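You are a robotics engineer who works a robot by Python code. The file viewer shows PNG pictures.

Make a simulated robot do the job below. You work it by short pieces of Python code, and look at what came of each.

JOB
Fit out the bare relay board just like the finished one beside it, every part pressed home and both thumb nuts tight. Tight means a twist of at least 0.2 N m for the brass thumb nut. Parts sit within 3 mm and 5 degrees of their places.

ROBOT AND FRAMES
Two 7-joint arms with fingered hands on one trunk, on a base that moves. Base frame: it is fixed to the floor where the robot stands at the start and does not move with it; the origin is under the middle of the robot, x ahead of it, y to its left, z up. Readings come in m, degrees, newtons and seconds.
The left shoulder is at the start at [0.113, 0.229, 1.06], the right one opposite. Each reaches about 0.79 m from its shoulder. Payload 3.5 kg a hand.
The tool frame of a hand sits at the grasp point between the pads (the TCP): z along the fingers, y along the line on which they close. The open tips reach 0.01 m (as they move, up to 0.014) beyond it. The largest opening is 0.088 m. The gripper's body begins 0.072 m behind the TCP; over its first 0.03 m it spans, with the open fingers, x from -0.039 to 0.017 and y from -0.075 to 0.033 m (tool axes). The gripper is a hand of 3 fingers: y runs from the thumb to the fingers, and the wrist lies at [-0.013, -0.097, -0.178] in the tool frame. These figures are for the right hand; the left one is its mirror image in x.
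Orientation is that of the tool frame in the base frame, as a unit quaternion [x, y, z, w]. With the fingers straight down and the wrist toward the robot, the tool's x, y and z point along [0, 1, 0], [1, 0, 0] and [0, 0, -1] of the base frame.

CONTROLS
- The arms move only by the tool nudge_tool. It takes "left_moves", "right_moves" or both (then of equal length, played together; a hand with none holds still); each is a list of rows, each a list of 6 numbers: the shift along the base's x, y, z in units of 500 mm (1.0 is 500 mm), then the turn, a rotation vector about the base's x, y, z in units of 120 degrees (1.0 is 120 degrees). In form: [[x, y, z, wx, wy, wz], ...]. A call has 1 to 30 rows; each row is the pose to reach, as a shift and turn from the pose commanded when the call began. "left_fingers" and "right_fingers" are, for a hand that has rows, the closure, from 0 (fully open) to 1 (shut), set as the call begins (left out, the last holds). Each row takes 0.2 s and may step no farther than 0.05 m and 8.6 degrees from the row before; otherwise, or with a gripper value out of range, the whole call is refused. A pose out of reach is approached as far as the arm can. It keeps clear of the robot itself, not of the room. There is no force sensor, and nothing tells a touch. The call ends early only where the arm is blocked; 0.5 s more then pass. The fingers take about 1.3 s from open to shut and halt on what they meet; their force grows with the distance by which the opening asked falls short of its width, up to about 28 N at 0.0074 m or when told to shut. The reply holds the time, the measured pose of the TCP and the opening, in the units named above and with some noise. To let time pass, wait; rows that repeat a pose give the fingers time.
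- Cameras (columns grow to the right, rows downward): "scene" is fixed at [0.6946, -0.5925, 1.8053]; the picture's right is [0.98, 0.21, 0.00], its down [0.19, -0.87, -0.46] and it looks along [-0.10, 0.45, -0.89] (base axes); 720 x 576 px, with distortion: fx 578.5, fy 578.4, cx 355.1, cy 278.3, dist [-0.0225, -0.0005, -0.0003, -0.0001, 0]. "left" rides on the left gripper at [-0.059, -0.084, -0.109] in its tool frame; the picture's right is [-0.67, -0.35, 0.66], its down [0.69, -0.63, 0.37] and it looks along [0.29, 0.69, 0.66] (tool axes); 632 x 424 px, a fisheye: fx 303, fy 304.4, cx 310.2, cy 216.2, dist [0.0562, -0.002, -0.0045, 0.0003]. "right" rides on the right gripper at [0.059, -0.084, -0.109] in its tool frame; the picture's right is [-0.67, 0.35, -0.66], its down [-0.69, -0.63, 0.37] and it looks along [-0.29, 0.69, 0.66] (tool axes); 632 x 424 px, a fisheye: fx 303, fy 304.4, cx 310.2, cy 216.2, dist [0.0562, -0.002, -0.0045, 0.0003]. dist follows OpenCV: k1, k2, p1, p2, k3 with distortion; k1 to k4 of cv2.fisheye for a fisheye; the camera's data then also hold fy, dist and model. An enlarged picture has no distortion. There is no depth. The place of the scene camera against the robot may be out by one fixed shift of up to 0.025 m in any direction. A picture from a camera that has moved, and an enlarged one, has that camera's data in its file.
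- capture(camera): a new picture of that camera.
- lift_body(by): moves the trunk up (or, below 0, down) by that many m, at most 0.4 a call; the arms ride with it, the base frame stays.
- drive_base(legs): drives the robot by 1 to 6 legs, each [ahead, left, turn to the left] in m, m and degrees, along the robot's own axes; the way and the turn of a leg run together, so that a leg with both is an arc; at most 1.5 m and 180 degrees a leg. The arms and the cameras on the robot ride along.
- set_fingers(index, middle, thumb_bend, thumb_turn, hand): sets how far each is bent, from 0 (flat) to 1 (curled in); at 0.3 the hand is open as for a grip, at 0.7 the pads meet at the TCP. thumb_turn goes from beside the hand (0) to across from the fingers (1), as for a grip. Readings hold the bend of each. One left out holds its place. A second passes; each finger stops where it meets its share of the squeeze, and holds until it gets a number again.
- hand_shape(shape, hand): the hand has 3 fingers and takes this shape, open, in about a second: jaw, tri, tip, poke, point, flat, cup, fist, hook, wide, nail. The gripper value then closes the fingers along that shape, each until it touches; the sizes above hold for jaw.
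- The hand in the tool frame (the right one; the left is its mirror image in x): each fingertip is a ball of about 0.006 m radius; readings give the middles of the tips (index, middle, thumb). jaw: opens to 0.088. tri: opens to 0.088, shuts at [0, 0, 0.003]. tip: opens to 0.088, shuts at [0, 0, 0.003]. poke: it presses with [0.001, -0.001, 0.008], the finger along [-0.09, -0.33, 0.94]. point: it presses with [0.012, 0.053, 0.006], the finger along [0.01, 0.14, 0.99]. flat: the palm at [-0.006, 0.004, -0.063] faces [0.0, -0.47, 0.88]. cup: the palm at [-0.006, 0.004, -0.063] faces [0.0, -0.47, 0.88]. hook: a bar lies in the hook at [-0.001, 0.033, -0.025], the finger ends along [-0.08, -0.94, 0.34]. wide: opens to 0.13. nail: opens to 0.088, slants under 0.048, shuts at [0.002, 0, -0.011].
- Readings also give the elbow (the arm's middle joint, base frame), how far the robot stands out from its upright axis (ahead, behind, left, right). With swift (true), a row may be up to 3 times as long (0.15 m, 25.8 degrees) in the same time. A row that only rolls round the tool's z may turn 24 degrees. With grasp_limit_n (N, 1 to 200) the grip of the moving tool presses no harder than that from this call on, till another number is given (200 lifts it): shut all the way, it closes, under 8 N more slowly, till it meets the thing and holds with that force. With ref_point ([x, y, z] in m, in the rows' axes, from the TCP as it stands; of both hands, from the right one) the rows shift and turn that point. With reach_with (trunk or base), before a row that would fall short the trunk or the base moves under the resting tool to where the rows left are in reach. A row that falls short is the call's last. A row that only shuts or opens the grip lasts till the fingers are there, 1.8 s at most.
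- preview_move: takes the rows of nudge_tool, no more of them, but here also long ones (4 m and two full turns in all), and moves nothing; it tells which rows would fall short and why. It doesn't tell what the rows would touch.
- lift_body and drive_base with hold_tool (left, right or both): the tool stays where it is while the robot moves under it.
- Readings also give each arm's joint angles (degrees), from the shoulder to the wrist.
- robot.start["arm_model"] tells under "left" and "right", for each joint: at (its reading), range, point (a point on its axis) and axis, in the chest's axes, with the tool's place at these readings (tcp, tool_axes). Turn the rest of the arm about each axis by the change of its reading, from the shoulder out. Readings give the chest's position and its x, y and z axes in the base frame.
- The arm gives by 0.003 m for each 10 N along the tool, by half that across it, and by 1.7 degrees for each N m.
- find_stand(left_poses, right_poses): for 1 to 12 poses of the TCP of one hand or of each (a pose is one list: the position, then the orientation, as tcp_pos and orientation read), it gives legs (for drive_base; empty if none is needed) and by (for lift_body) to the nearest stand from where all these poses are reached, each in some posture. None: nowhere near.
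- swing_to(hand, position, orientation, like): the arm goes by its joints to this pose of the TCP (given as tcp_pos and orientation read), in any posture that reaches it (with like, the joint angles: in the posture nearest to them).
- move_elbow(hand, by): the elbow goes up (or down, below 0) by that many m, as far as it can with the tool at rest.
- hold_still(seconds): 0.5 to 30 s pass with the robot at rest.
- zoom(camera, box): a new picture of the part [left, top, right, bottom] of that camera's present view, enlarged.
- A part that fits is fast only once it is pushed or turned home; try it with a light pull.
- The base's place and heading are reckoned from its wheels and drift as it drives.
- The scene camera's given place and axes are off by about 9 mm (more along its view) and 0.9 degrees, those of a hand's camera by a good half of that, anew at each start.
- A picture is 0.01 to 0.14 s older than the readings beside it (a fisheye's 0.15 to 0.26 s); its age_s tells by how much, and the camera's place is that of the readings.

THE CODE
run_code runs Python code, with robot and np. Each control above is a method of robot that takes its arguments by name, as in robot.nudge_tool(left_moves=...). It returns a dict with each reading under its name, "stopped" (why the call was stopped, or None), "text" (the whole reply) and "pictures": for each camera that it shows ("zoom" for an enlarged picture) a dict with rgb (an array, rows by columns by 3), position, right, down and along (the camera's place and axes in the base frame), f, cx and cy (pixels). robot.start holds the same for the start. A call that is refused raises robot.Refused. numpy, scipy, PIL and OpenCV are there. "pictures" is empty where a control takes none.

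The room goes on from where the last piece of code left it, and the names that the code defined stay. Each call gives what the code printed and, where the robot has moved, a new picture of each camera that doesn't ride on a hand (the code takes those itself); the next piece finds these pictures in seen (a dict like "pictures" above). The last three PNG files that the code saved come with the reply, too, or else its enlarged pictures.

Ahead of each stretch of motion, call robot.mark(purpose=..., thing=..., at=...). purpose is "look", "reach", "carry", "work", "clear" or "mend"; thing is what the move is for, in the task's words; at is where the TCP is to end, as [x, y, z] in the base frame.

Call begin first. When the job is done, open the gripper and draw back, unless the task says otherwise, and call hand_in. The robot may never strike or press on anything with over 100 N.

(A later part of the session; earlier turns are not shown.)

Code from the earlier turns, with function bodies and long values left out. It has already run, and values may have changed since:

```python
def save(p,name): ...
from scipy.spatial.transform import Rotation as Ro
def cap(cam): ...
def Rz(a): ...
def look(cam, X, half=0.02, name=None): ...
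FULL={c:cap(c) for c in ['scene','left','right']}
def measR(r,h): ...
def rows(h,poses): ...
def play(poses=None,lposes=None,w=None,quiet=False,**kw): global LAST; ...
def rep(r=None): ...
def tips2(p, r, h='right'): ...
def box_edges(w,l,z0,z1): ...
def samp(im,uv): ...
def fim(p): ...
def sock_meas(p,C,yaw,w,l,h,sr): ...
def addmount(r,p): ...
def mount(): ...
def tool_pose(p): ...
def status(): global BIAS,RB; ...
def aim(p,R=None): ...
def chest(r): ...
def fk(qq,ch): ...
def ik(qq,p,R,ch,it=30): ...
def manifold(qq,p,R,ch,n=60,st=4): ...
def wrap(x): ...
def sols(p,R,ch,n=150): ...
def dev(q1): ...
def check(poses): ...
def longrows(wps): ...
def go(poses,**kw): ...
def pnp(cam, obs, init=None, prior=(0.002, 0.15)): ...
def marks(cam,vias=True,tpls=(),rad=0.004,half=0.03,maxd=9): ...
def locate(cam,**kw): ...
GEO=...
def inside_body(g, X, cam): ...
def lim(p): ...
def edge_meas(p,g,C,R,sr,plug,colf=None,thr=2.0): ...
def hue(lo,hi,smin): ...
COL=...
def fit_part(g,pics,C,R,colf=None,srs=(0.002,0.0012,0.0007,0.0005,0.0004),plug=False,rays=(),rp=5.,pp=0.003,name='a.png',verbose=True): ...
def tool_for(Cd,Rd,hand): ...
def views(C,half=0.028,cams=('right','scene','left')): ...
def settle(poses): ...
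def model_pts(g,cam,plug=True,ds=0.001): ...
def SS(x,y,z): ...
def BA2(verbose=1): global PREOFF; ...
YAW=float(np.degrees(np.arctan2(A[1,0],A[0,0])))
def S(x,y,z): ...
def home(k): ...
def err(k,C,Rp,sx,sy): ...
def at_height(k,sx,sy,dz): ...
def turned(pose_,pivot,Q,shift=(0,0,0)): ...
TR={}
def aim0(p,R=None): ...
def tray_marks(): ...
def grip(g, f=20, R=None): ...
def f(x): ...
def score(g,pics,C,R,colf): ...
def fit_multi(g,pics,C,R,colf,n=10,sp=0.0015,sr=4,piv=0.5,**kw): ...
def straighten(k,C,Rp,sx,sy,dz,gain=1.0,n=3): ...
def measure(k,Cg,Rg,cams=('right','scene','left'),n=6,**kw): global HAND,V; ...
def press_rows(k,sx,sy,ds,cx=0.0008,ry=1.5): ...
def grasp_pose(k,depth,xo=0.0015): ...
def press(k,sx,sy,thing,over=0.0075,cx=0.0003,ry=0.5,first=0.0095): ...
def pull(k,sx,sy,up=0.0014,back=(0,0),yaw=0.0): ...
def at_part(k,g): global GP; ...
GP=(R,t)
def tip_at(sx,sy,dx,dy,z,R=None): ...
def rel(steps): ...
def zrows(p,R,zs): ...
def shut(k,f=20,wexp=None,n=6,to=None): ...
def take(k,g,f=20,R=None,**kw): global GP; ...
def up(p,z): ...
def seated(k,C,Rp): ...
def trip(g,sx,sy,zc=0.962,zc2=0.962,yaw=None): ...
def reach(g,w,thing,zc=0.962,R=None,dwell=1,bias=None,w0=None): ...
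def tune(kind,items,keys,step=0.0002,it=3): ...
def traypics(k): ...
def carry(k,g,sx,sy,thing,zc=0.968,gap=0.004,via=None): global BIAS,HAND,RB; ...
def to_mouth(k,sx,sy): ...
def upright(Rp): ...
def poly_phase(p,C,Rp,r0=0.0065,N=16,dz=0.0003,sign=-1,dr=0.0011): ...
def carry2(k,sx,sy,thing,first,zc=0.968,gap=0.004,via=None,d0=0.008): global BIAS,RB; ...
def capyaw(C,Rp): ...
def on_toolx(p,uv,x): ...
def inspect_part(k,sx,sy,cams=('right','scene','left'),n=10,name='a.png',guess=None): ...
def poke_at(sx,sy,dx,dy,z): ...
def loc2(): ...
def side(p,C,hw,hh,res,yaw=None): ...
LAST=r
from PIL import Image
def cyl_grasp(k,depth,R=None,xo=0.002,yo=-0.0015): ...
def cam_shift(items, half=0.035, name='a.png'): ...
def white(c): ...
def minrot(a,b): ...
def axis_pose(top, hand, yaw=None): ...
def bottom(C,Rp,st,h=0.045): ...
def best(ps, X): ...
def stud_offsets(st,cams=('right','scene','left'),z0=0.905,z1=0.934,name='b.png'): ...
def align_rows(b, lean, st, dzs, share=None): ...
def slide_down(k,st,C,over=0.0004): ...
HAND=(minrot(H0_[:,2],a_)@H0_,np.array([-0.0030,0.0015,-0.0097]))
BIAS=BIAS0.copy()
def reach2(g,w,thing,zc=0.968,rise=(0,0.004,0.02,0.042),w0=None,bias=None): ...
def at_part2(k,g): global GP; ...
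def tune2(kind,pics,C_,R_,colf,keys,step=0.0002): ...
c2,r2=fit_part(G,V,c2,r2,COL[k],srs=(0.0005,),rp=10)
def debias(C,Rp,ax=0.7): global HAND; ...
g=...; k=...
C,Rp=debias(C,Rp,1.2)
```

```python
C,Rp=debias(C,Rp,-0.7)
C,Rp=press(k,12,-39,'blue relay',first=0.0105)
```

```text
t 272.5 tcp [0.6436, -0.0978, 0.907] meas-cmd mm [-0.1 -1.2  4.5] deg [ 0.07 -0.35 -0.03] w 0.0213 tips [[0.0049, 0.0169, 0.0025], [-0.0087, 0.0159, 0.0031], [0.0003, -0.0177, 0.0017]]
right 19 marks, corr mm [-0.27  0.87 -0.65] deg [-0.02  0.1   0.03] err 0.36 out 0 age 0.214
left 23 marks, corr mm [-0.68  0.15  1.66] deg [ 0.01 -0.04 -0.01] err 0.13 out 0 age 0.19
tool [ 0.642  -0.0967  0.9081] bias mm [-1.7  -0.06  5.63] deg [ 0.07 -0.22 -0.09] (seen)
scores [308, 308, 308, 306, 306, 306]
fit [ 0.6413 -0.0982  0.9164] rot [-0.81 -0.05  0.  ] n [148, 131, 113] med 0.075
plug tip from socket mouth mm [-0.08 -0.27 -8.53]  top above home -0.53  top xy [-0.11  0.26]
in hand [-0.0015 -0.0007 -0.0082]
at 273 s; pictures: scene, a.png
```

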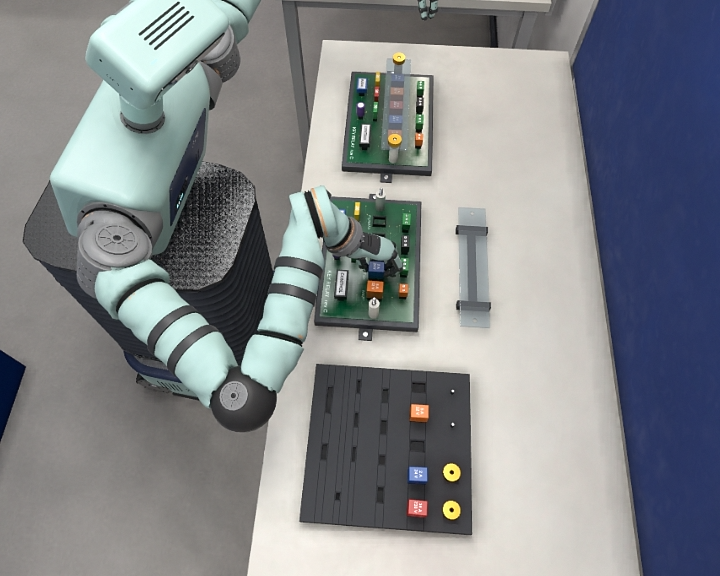

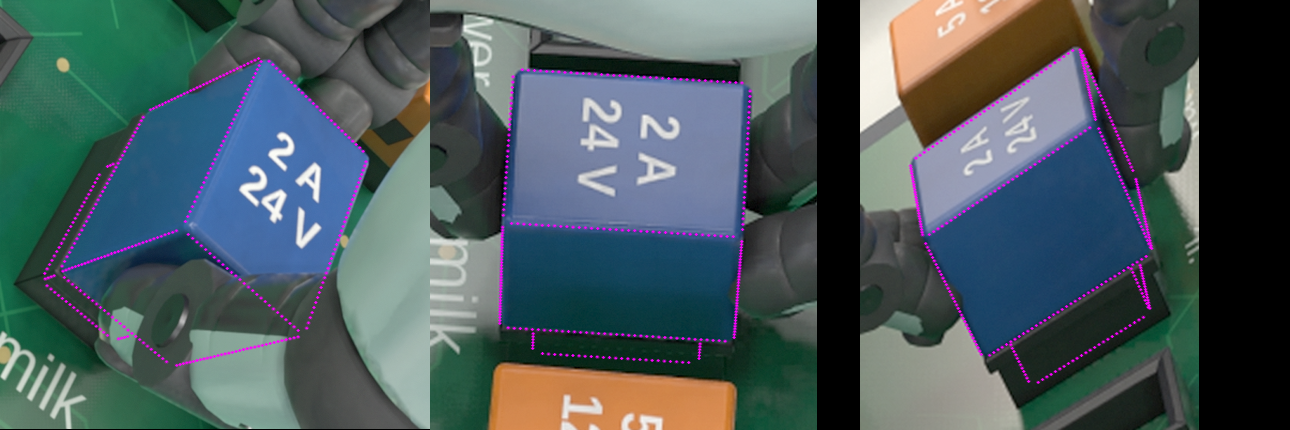

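```python
if pull(k,12,-39):
    k='rr';g=grasp_pose(k,0.005);tt=trip(g,12,0,0.968,0.98);print(tt)
    if 'every row' in tt:
        reach2(g,0.036,'red relay',zc=0.968);at_part2(k,g);print(LAST['right_joint angles'])
```

```text
t 273.4 tcp [0.6437, -0.0959, 0.9101] meas-cmd mm [ 0.   0.7 -0.3] deg [-0.04  0.21  0.04] w 0.0206 tips [[0.0049, 0.0169, 0.0025], [-0.0087, 0.0159, 0.0031], [0.0003, -0.0177, 0.0017]]
right 19 marks, corr mm [ 0.41  1.06 -1.29] deg [0.02 0.   0.03] err 0.31 out 0 age 0.212
left 23 marks, corr mm [-0.85  1.35  1.36] deg [ 0.   -0.01  0.02] err 0.2 out 0 age 0.189
tool [ 0.6422 -0.0967  0.9096] bias mm [-1.44 -0.09 -0.81] deg [-0.    0.24 -0.02] (seen)
scores [289, 288, 288]
fit [ 0.6414 -0.0982  0.9164] rot [-0.85  0.1   0.03] n [136, 135, 115] med 0.093
plug tip from socket mouth mm [-0.08 -0.33 -8.52]  top above home -0.52  top xy [-0.01  0.23]
HOLDS
every row is in reach
t 280.2 tcp [0.7751, -0.474, 0.8976] meas-cmd mm [-1.1  0.2 -0.6] deg [-0.    0.15 -0.07] w 0.034 tips [[0.005, 0.0238, 0.0026], [-0.0086, 0.0248, 0.0033], [0.0001, -0.0253, 0.0032]]
n [166] med 0.156 camera shift mm [-2.9  -1.85  0.78]
tool [ 0.7735 -0.4764  0.8987] bias mm [-2.68 -2.28  0.47] deg [ 0.05  0.2  -0.05] (seen)
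tool - goal, board axes mm [-1.95 -0.44  0.77]
[58.1, 75.1, -18.2, 73.5, 100.9, -83.6, 21.9]
at 280 s; pictures: scene, b.png
```

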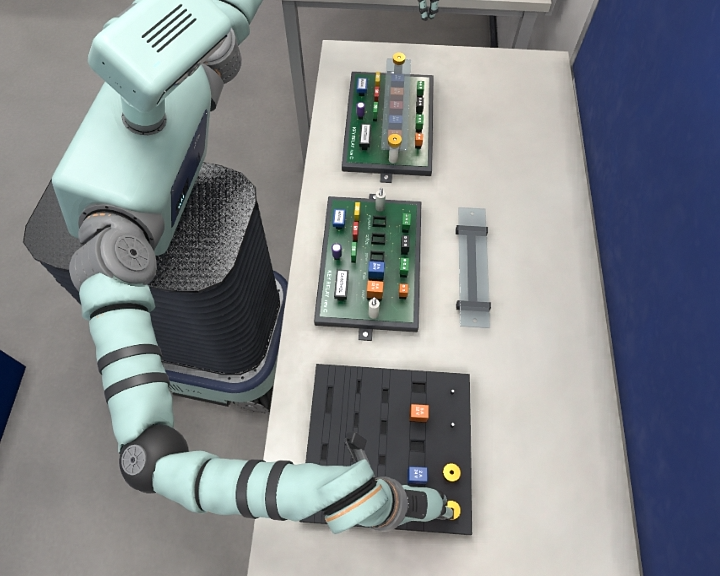

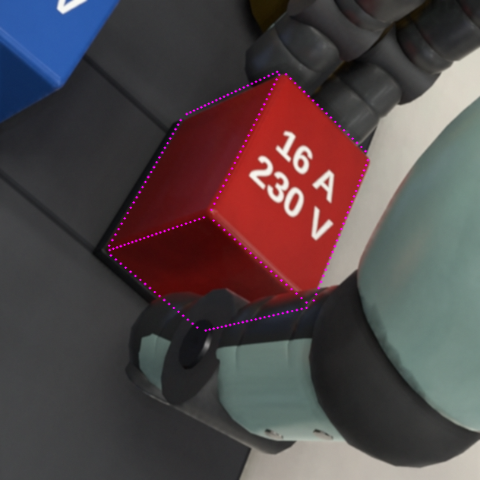

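```python
at_part(k,g)
c_,r_=fit_multi(GEO['relay'],[look('right',TR[k][0]-[0,0,0.013],0.03)],TR[k][0],Rz(YAW),COL[k],n=6,sr=1,name='b.png')
R,t=GP;print(R.T@(c_-t))
```

```text
right 3 marks, corr mm [-2.74 -1.46  0.95] deg [-0.06  0.   -0.18] err 1.35 out 1 age 0.215
tool [ 0.7736 -0.4764  0.8989] bias mm [-2.67 -2.28  0.67] deg [-0.01  0.2  -0.23] (seen)
tool - goal, board axes mm [-1.94 -0.43  0.97]
scores [141, 141, 141, 141, 141, 94]
fit [ 0.774  -0.4773  0.9032] rot [-0.35  1.   -3.54] n [171] med 0.075
[-0.001   0.0004 -0.0043]
at 280 s; pictures: a.png, b.png
```

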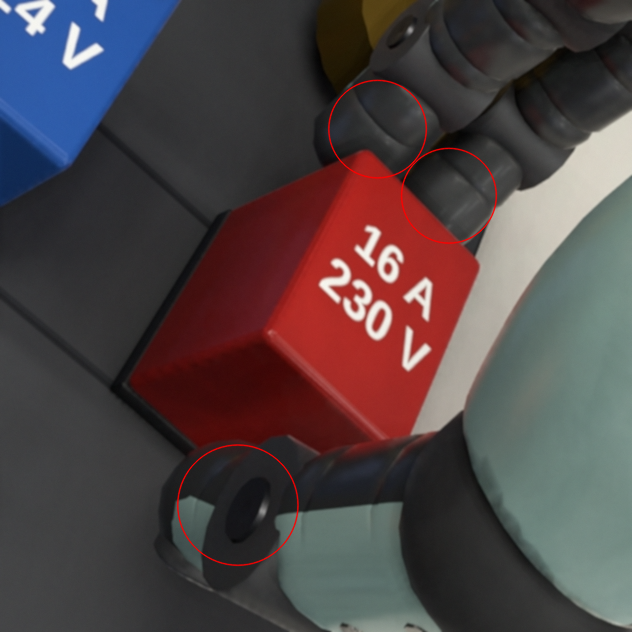

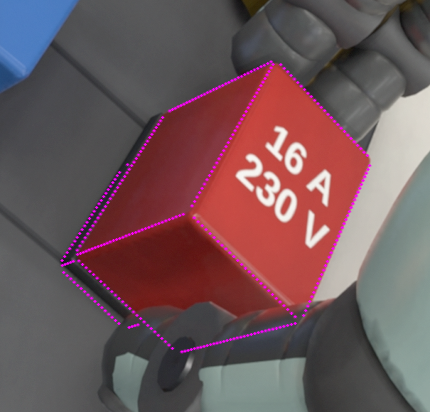

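```python
take(k,g,20,n=6)
C,Rp=carry(k,g,12,0,'red relay',zc=0.981)
C,Rp=debias(C,Rp,0.9);err(k,C,Rp,12,0)
```

```text
t 281.4 tcp [0.7774, -0.474, 0.8972] meas-cmd mm [-0.7 -0.5 -0. ] deg [-0.02  0.36 -0.04] w 0.0214 tips [[0.005, 0.0169, 0.0034], [-0.0092, 0.0173, 0.0029], [0.0, -0.0179, 0.0018]]
t 287.1 tcp [0.6374, -0.0564, 0.925] meas-cmd mm [-1.4  1.7  0.7] deg [-0.01  0.31 -0.07] w 0.0212 tips [[0.005, 0.0169, 0.0034], [-0.0092, 0.0173, 0.0029], [-0.0013, -0.0172, 0.001]]
right 17 marks, corr mm [-0.44  0.5  -0.83] deg [ 0.04 -0.03 -0.02] err 0.25 out 0 age 0.217
left 23 marks, corr mm [-1.19  1.7   1.45] deg [-0.03 -0.02  0.04] err 0.23 out 0 age 0.194
tool [ 0.6374 -0.0575  0.9245] bias mm [-1.34  0.62  0.19] deg [-0.    0.25 -0.01] (seen)
scores [327, 327, 327, 326, 325, 320]
fit [ 0.6375 -0.0598  0.931 ] rot [-1.77  1.52 -0.29] n [130, 164, 142] med 0.078
plug tip from socket mouth mm [-0.03 -1.51  6.09]  top above home 14.06  top xy [ 0.98 -0.34]
in hand [-0.0023 -0.0003 -0.0065] [96.0, 51.5, -57.3, 123.4, 99.8, -118.0, 120.0]
plug tip from socket mouth mm [-0.03 -1.12  6.08]  top above home 14.06  top xy [ 0.98 -0.54]
at 287 s; pictures: scene, a.png
```

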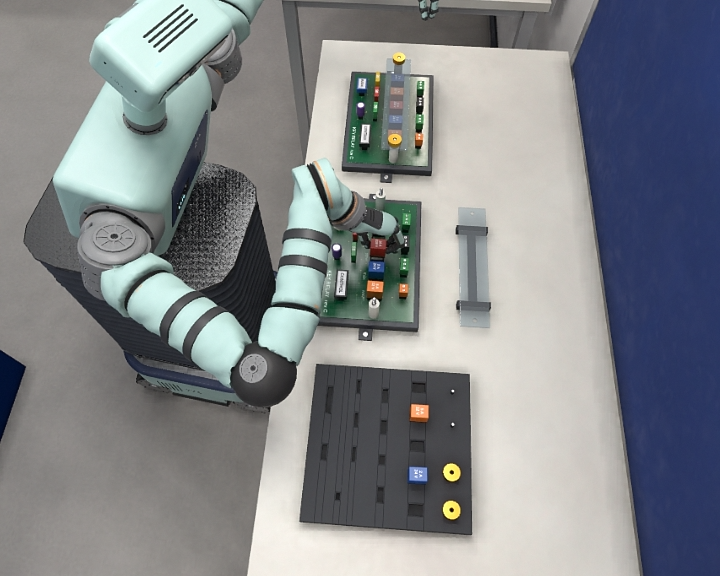

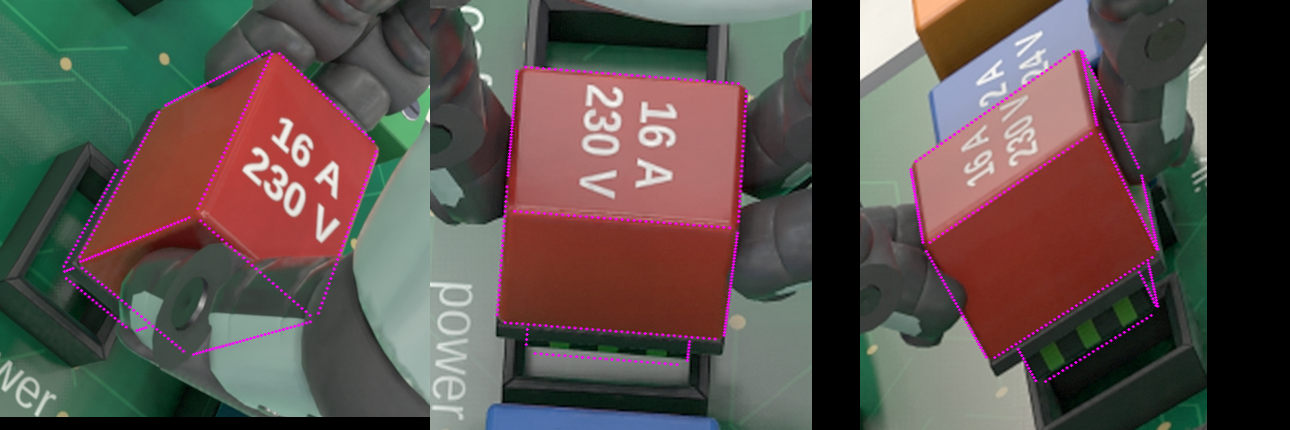

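```python
C,Rp=press(k,12,0,'red relay',first=0.0108)
Cm=S(-15,0,0.912)
ims=[side(look(c_,Cm,0.04),Cm,0.03,0.025,0.0001) for c_ in ('scene','left')]
Image.fromarray(np.hstack(ims)).save('b.png')
```

```text
t 289.0 tcp [0.6368, -0.0571, 0.908] meas-cmd mm [-1.3  0.5  5.2] deg [ 0.07 -0.34  0.13] w 0.0221 tips [[0.005, 0.0169, 0.0034], [-0.0091, 0.0166, 0.0023], [-0.0001, -0.0164, 0.002]]
right 14 marks, corr mm [ 0.47 -0.38 -1.31] deg [ 0.02 -0.05  0.02] err 0.33 out 0 age 0.213
left 21 marks, corr mm [-1.78  0.3   1.14] deg [-0.03 -0.1  -0.08] err 0.22 out 0 age 0.19
tool [ 0.6366 -0.0572  0.9087] bias mm [-1.52  0.4   5.9 ] deg [ 0.12 -0.22  0.17] (seen)
scores [288, 287, 286, 286, 285, 284]
fit [ 0.6364 -0.0594  0.9165] rot [-0.7   0.    0.12] n [120, 134, 134] med 0.09
plug tip from socket mouth mm [-0.02 -0.26 -8.47]  top above home -0.47  top xy [-0.02  0.2 ]
in hand [-0.0021 -0.0003 -0.0078]
at 289 s; pictures: scene, a.png, b.png
```

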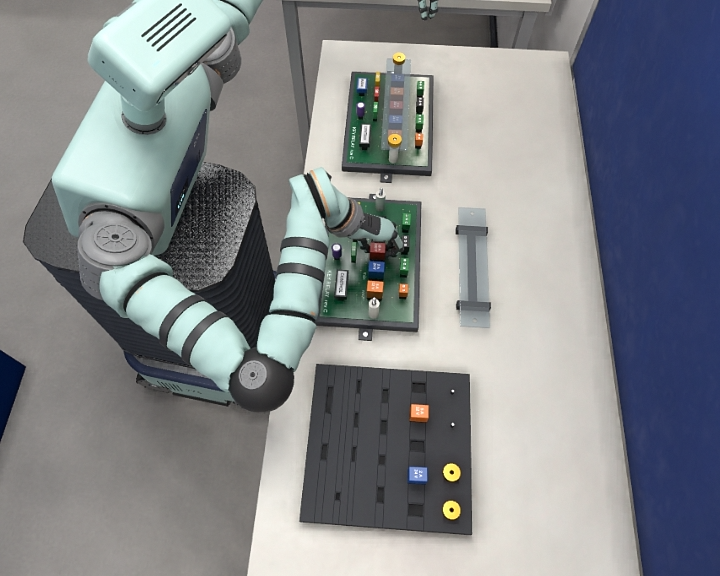

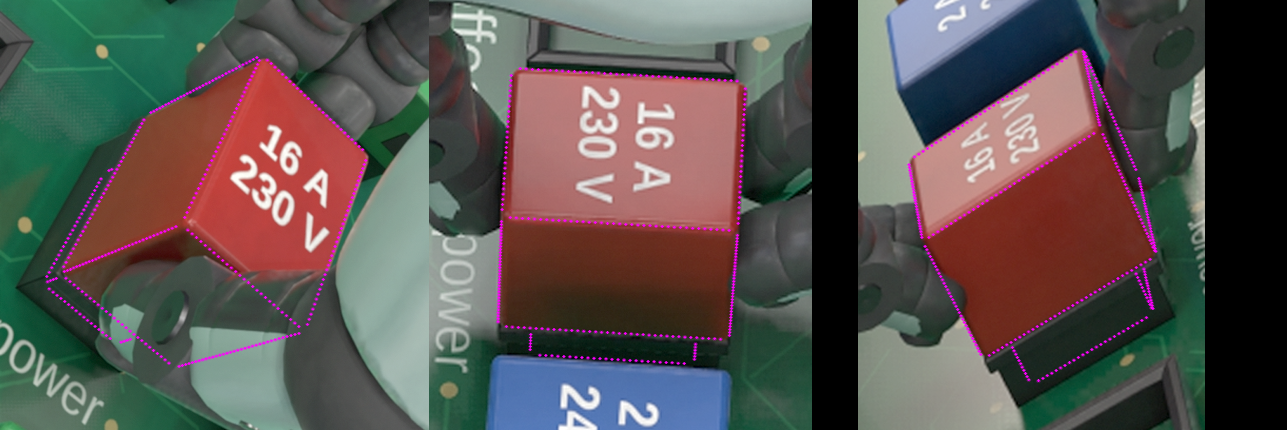

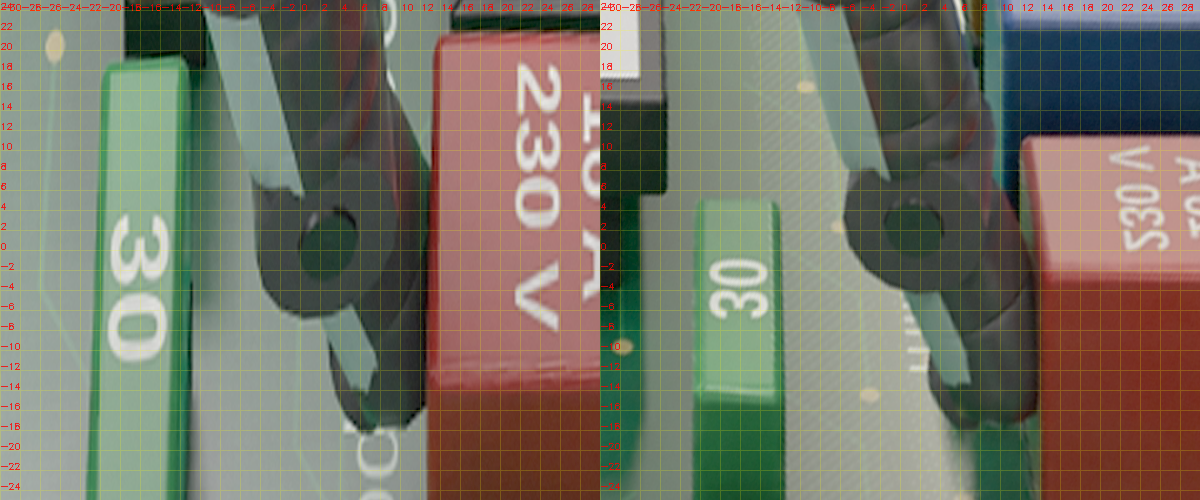

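```python
if pull(k,12,0):
    k='ro2';g=grasp_pose(k,0.005);tt=trip(g,12,39,0.968,0.98);print(tt)
    if 'every row' in tt:
        reach2(g,0.037,'orange relay',zc=0.968,w0=0.031,rise=(0,0.003,0.014,0.034));at_part2(k,g);print(LAST['right_joint angles'])
```

```text
t 289.9 tcp [0.6382, -0.0566, 0.9105] meas-cmd mm [ 0.1  1.  -0.5] deg [-0.04  0.06  0.13] w 0.0212 tips [[0.005, 0.0169, 0.0034], [-0.0099, 0.017, 0.0037], [-0.0003, -0.0182, 0.0019]]
right 14 marks, corr mm [-0.38  0.75 -1.12] deg [ 0.05  0.06 -0.02] err 0.18 out 0 age 0.212
left 22 marks, corr mm [0.28 0.78 1.02] deg [-0.03 -0.04 -0.11] err 0.14 out 0 age 0.188
tool [ 0.6369 -0.0571  0.9101] bias mm [-1.23  0.5  -0.94] deg [0.03 0.09 0.18] (seen)
scores [273, 273, 270]
fit [ 0.6365 -0.0594  0.9165] rot [-0.65  0.25  0.25] n [106, 129, 133] med 0.069
plug tip from socket mouth mm [-0.12 -0.25 -8.4 ]  top above home -0.4  top xy [0.05 0.17]
HOLDS
every row is in reach
t 295.3 tcp [0.7575, -0.3304, 0.8981] meas-cmd mm [-0.3  0.8 -0.1] deg [ 0.18 -0.16  0.25] w 0.0345 tips [[0.005, 0.025, 0.0043], [-0.0094, 0.0248, 0.0038], [0.0, -0.0245, 0.0036]]
n [166] med 0.109 camera shift mm [ 0.98 -1.82 -1.2 ]
tool [ 0.758  -0.3329  0.8978] bias mm [ 0.19 -1.71 -0.42] deg [ 0.18 -0.19  0.23] (seen)
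tool - goal, board axes mm [ 0.97 -0.23 -0.12]
[61.7, 72.9, -26.4, 97.8, 92.5, -87.3, 51.8]
at 295 s; pictures: scene, b.png
```

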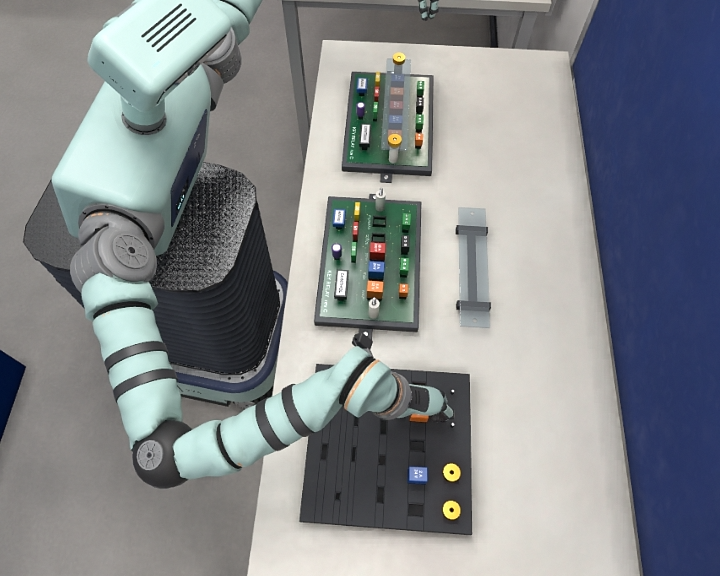

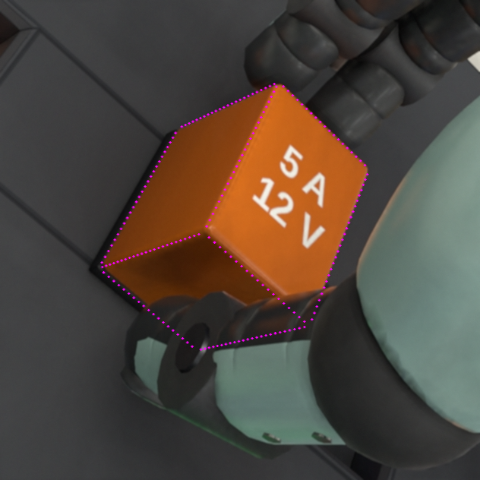

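```python
take(k,g,20,n=6)
C,Rp=carry(k,g,12,39,'orange relay',zc=0.981)
C,Rp=debias(C,Rp,1.0);err(k,C,Rp,12,39)
```

```text
t 296.7 tcp [0.7567, -0.3316, 0.8984] meas-cmd mm [-0.1 -0.5  0.1] deg [ 0.25 -0.1  -0.15] w 0.02 tips [[0.0035, 0.0174, 0.0035], [-0.0095, 0.0187, 0.0029], [0.0, -0.016, 0.0019]]
t 301.1 tcp [0.6336, -0.0191, 0.9248] meas-cmd mm [-0.2  0.3  0.5] deg [-0.07 -0.1   0.25] w 0.0199 tips [[0.0035, 0.0174, 0.0035], [-0.0094, 0.018, 0.0034], [-0.0015, -0.0175, 0.0019]]
right 13 marks, corr mm [-0.66  0.97 -0.33] deg [ 0.02 -0.03  0.01] err 0.29 out 0 age 0.222
left 21 marks, corr mm [-0.15  0.96  1.11] deg [-0.02 -0.05 -0.12] err 0.14 out 0 age 0.165
tool [ 0.633  -0.019   0.9247] bias mm [-0.77  0.31  0.35] deg [-0.02 -0.09  0.15] (seen)
scores [333, 328, 327, 325, 323, 323]
fit [ 0.633  -0.0208  0.9291] rot [-2.75  0.28  1.19] n [137, 160, 162] med 0.1
plug tip from socket mouth mm [ 1.36 -2.02  4.24]  top above home 12.2  top xy [ 1.53 -0.2 ]
in hand [-0.0018 -0.0002 -0.0044] [99.2, 44.8, -60.8, 119.9, 99.1, -119.4, 124.4]
plug tip from socket mouth mm [ 1.36 -1.59  4.22]  top above home 12.2  top xy [ 1.53 -0.43]
at 301 s; pictures: scene, a.png
```

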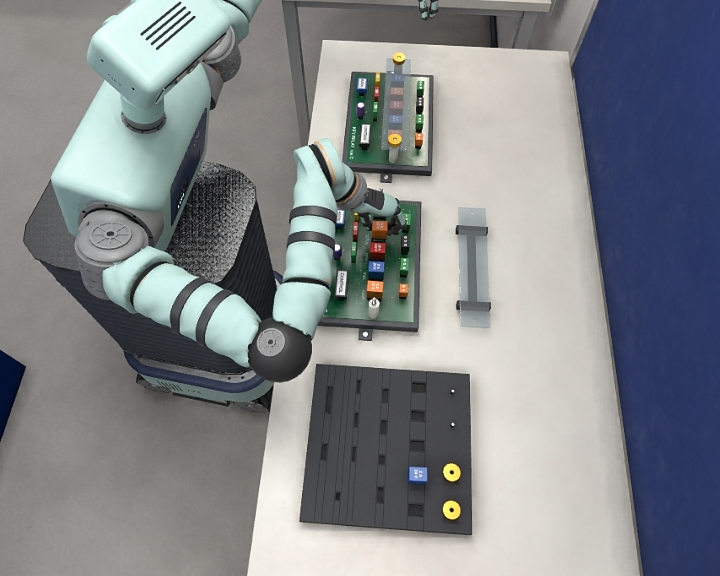

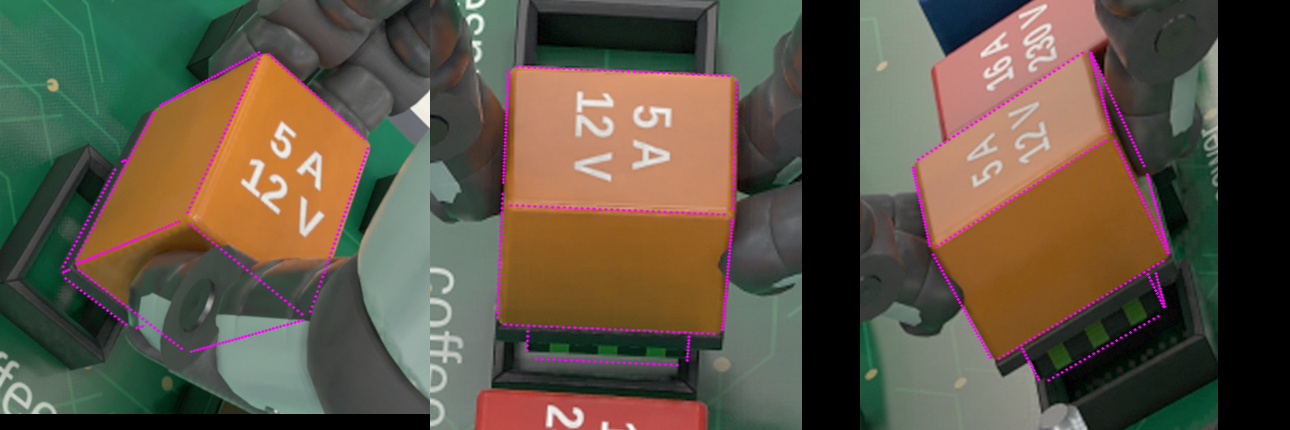

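```python
C,Rp=press(k,12,39,'orange relay',first=0.0108)
```

```text
t 303.0 tcp [0.6335, -0.0181, 0.9112] meas-cmd mm [1.  0.9 6.5] deg [ 0.09 -0.34 -0.09] w 0.0206 tips [[0.0039, 0.0167, 0.0029], [-0.0101, 0.0174, 0.003], [0.0003, -0.0165, 0.002]]
right 10 marks, corr mm [-0.02  0.39 -2.4 ] deg [ 0.03 -0.02 -0.  ] err 0.28 out 0 age 0.218
left 17 marks, corr mm [-0.15  0.86  0.88] deg [-0.04 -0.06 -0.1 ] err 0.18 out 0 age 0.194
tool [ 0.6318 -0.019   0.9105] bias mm [-0.7  -0.04  5.82] deg [ 0.12 -0.36 -0.12] (seen)
scores [313, 312, 312, 311, 311, 311]
fit [ 0.6314 -0.0207  0.9165] rot [-1.49 -0.03 -0.34] n [147, 132, 155] med 0.081
plug tip from socket mouth mm [-0.02 -0.84 -8.39]  top above home -0.4  top xy [-0.04  0.14]
in hand [-0.0015 -0.0005 -0.0061]
at 303 s; pictures: scene, a.png
```

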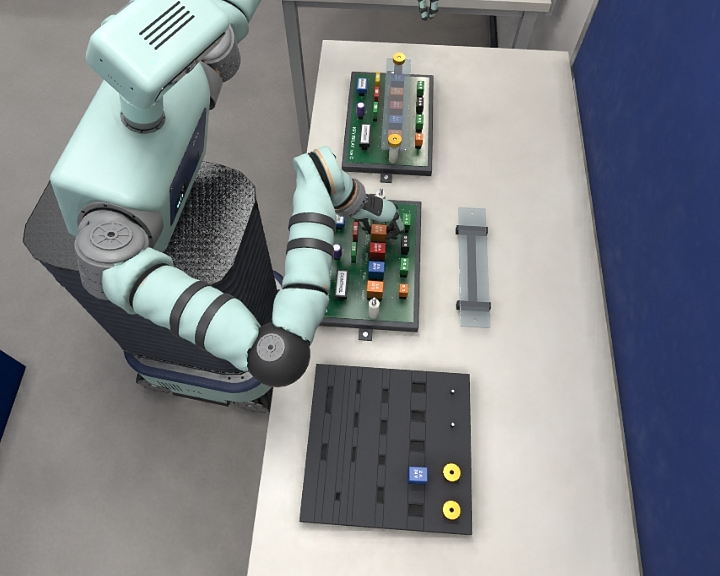

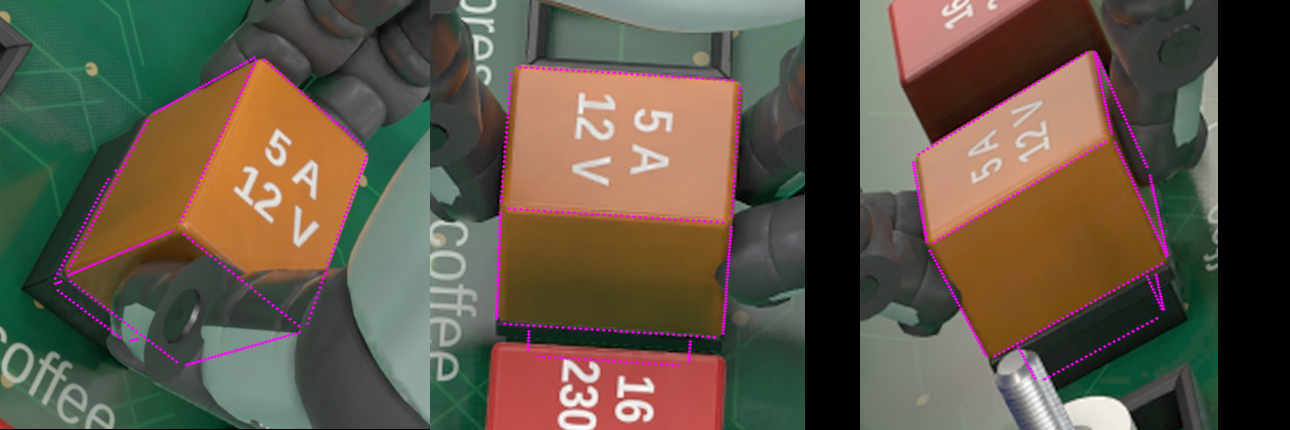

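```python
if pull(k,12,39):
    k='rb2';g=grasp_pose(k,0.0055);tt=trip(g,12,78,0.968,0.98);print(tt)
    if 'every row' in tt:
        reach2(g,0.037,'blue relay',zc=0.968,w0=0.031,rise=(0,0.003,0.014,0.034));at_part2(k,g);print(LAST['right_joint angles'])
```

```text
t 303.9 tcp [0.633, -0.0185, 0.9114] meas-cmd mm [ 0.5  0.5 -1.4] deg [ 0.07 -0.02  0.  ] w 0.0204 tips [[0.0039, 0.0167, 0.0029], [-0.0101, 0.0174, 0.003], [0.0001, -0.0178, 0.0013]]
right 10 marks, corr mm [ 0.38  0.5  -0.59] deg [ 0.13  0.01 -0.02] err 0.23 out 0 age 0.216
left 19 marks, corr mm [0.18 0.67 0.68] deg [-0.01 -0.02 -0.09] err 0.26 out 0 age 0.192
tool [ 0.632  -0.019   0.9117] bias mm [-0.53 -0.   -1.06] deg [ 0.06 -0.03 -0.09] (seen)
scores [320, 320, 320]
fit [ 0.6314 -0.0206  0.9166] rot [-1.46 -0.06 -0.32] n [147, 134, 155] med 0.076
plug tip from socket mouth mm [-0.02 -0.76 -8.36]  top above home -0.37  top xy [-0.05  0.21]
HOLDS
every row is in reach
t 311.1 tcp [0.77, -0.4261, 0.8986] meas-cmd mm [0.1 0.7 0.9] deg [ 0.25  0.08 -0.16] w 0.0351 tips [[0.0051, 0.0244, 0.0036], [-0.0093, 0.0248, 0.0033], [-0.0003, -0.0248, 0.0023]]
n [161] med 0.106 camera shift mm [ 0.06 -2.21 -2.62]
tool [ 0.7704 -0.4293  0.8962] bias mm [ 0.5  -2.51 -1.53] deg [ 0.26  0.2  -0.16] (seen)
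tool - goal, board axes mm [ 1.18 -1.07 -1.23]
[58.4, 76.4, -21.5, 83.3, 99.0, -82.9, 32.3]
at 311 s; pictures: scene, b.png
```

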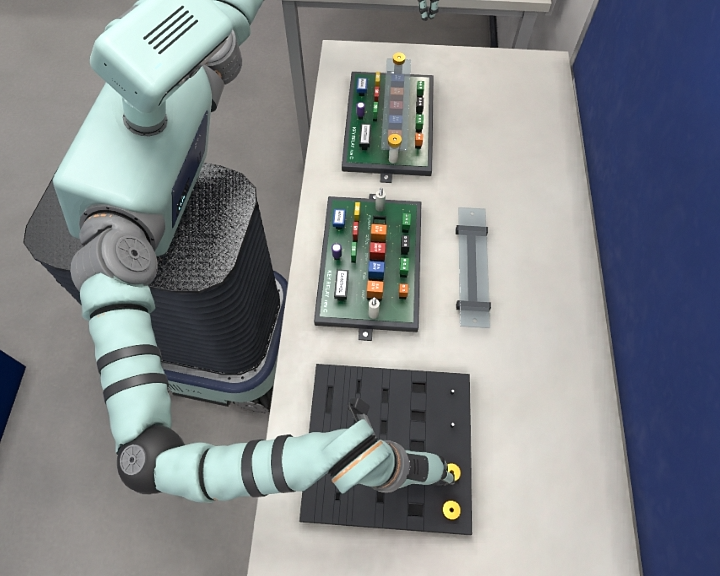

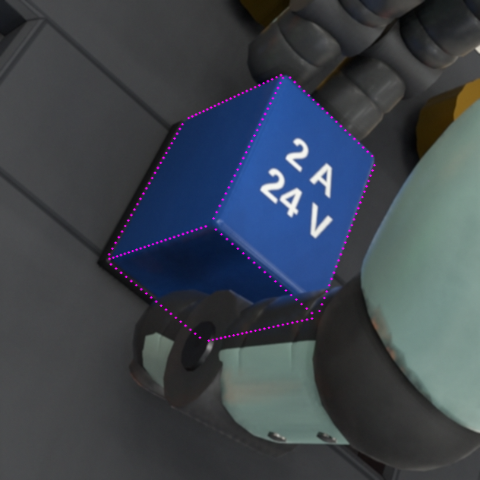

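```python
R,t=GP;BIAS=BIAS-0.5*(t-g)
take(k,g,20,n=6)
C,Rp=carry(k,g,12,78,'blue relay',zc=0.981)
C,Rp=debias(C,Rp,0.8);err(k,C,Rp,12,78)
```

```text
t 312.5 tcp [0.77, -0.4262, 0.8967] meas-cmd mm [ 0.8  0.1 -1.6] deg [ 0.02  0.11 -0.22] w 0.022 tips [[0.0056, 0.0167, 0.004], [-0.0092, 0.0169, 0.0029], [0.0, -0.0184, 0.0014]]
t 318.5 tcp [0.6275, 0.0204, 0.9232] meas-cmd mm [-1.3  1.  -0.6] deg [ 0.18 -0.16  0.09] w 0.0218 tips [[0.0037, 0.0162, 0.0037], [-0.0088, 0.0164, 0.0026], [0.0, -0.0184, 0.0014]]
right 8 marks, corr mm [-0.01  2.41 -1.86] deg [-0.01  0.09 -0.03] err 0.28 out 0 age 0.236
left 16 marks, corr mm [-0.05  0.69  1.27] deg [ 0.   -0.02 -0.09] err 0.17 out 0 age 0.179
tool [0.6276 0.0208 0.9231] bias mm [-1.15  1.38 -0.74] deg [ 0.17 -0.1  -0.14] (seen)
scores [286, 284, 283, 282, 281, 281]
fit [0.6266 0.018  0.9278] rot [-0.93 -0.26  0.79] n [131, 164, 94] med 0.088
plug tip from socket mouth mm [ 0.29 -0.62  2.84]  top above home 10.83  top xy [ 0.11 -0.  ]
in hand [-0.0027 -0.0014 -0.0047] [104.1, 38.5, -64.9, 115.8, 99.4, -119.1, 128.8]
plug tip from socket mouth mm [ 0.29 -0.27  2.84]  top above home 10.84  top xy [ 0.11 -0.19]
at 318 s; pictures: scene, a.png
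```

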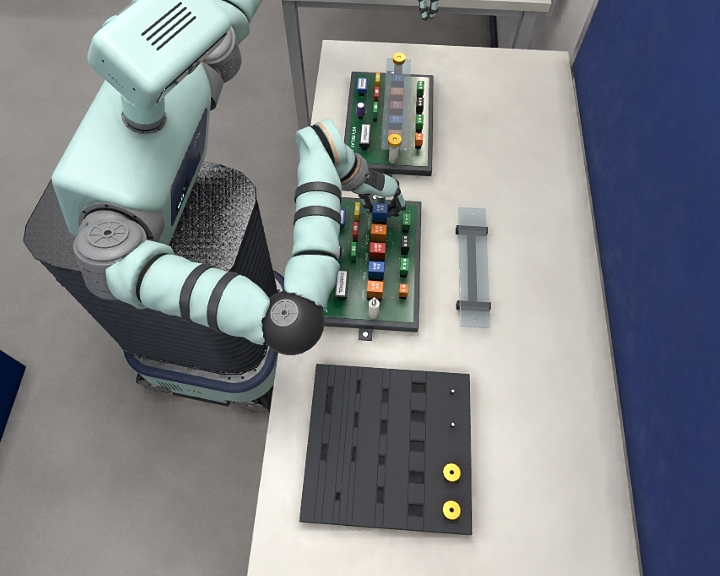

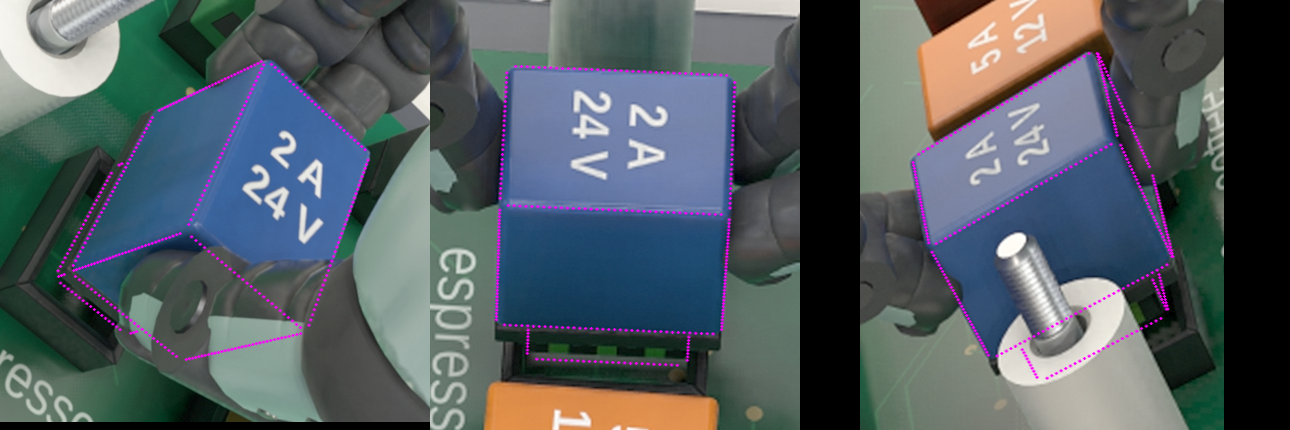

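```python
C,Rp=press(k,12,78,'blue relay',first=0.0098)
if C[2]-home(k)<0.0002: pull(k,12,78)
```

```text
t 320.3 tcp [0.6284, 0.0205, 0.9104] meas-cmd mm [-0.5  0.9  4.9] deg [-0.13 -0.22  0.15] w 0.0219 tips [[0.0055, 0.0159, 0.0034], [-0.0095, 0.0171, 0.0018], [0.0, -0.0184, 0.0014]]
right 6 marks, corr mm [-0.82  0.73 -1.95] deg [-0.01  0.   -0.01] err 0.34 out 0 age 0.216
left 14 marks, corr mm [-0.15 -0.43  1.04] deg [-0.08 -0.04 -0.09] err 0.24 out 0 age 0.192
tool [0.6273 0.0203 0.9105] bias mm [-1.63  0.72  5.04] deg [-0.04 -0.27  0.18] (seen)
scores [272, 272, 272, 272, 271, 270]
fit [0.6265 0.0181 0.9165] rot [-0.8  -0.06  0.21] n [111, 157, 87] med 0.078
plug tip from socket mouth mm [ 0.08 -0.39 -8.38]  top above home -0.39  top xy [0.04 0.14]
in hand [-0.0021 -0.0011 -0.006 ]
t 321.2 tcp [0.6283, 0.0193, 0.9111] meas-cmd mm [-0.6 -0.3 -1.7] deg [-0.06  0.03  0.15] w 0.0219 tips [[0.0055, 0.0159, 0.0034], [-0.0087, 0.0173, 0.0032], [0.0, -0.0184, 0.0014]]
right 8 marks, corr mm [ 0.13  2.64 -1.81] deg [0.05 0.05 0.04] err 0.45 out 0 age 0.214
left 15 marks, corr mm [-0.34  2.08  0.57] deg [-0.03 -0.02 -0.08] err 0.19 out 0 age 0.19
tool [0.6276 0.0202 0.9118] bias mm [-1.26  0.54 -0.97] deg [-0.09  0.09  0.18] (seen)
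scores [279, 273, 273]
fit [0.6266 0.0175 0.9167] rot [0.6  0.25 0.69] n [114, 145, 87] med 0.066
plug tip from socket mouth mm [-0.08 -0.11 -8.19]  top above home -0.19  top xy [ 0.09 -0.51]
HOLDS
at 321 s; pictures: scene, a.png, b.png
```

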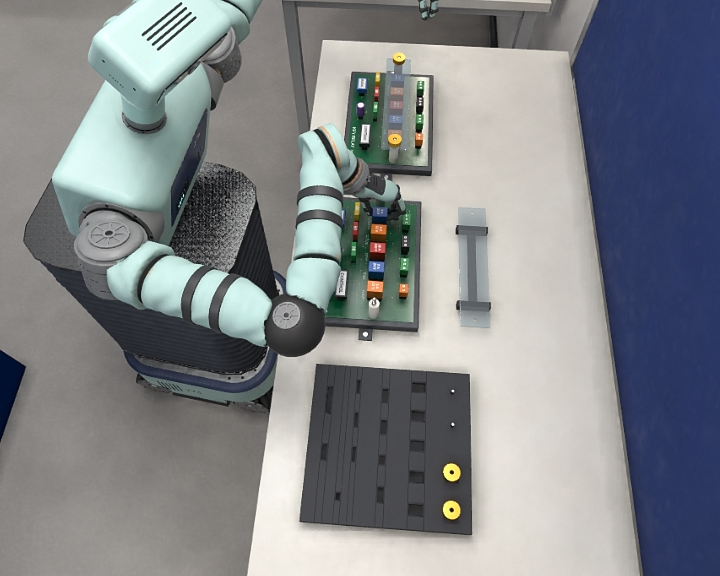

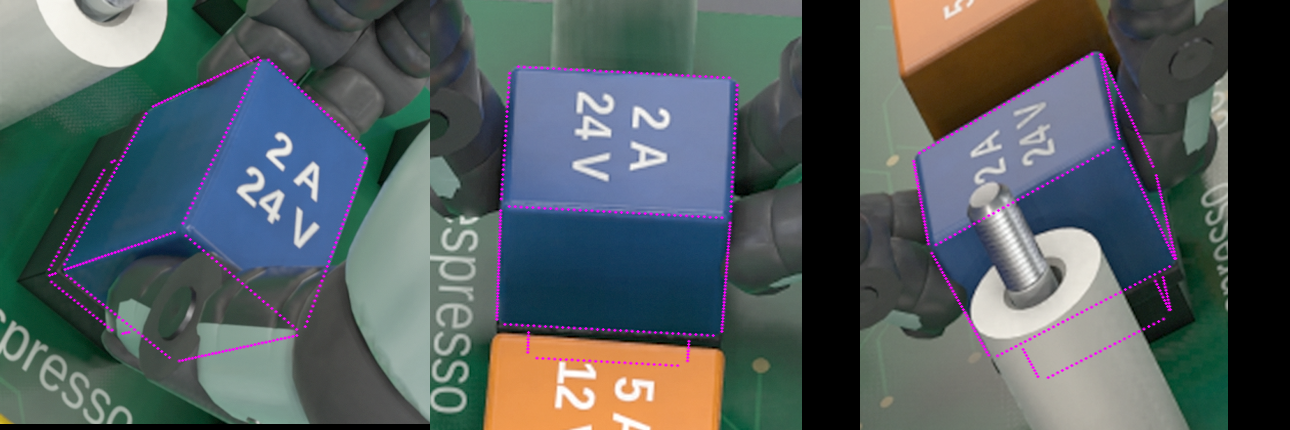

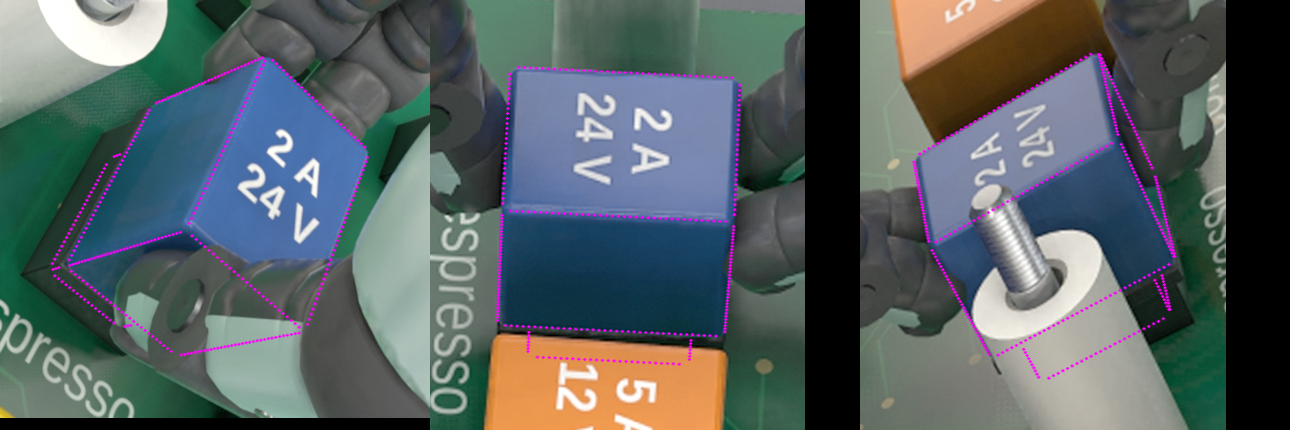

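```python
FULL['scene']=cap('scene');locate('left',half=0.06)
CV=np.array([0.813,-0.037,0.879])
a=look('scene',CV+[-0.012,0.095,0],0.05);b=look('scene',CV+[0.012,-0.095,0],0.05)
Image.fromarray(np.hstack([a['rgb'],b['rgb']]).astype(np.uint8)).save('a.png')
c=look('left',CV+[-0.012,0.095,0],0.05);d_=look('left',CV+[0.012,-0.095,0],0.05)
Image.fromarray(np.hstack([c['rgb'],d_['rgb']]).astype(np.uint8)).save('b.png')
CVP=dict(sB=a,sA=b,lB=c,lA=d_)
FULL['right']=cap('right');save(FULL['right'],'c.png')
```

```text
left 15 marks, corr mm [-0.25  1.76  1.04] deg [ 0.02 -0.01 -0.08] err 0.23 out 0 age 0.19
at 321 s; pictures: a.png, b.png, c.png
```

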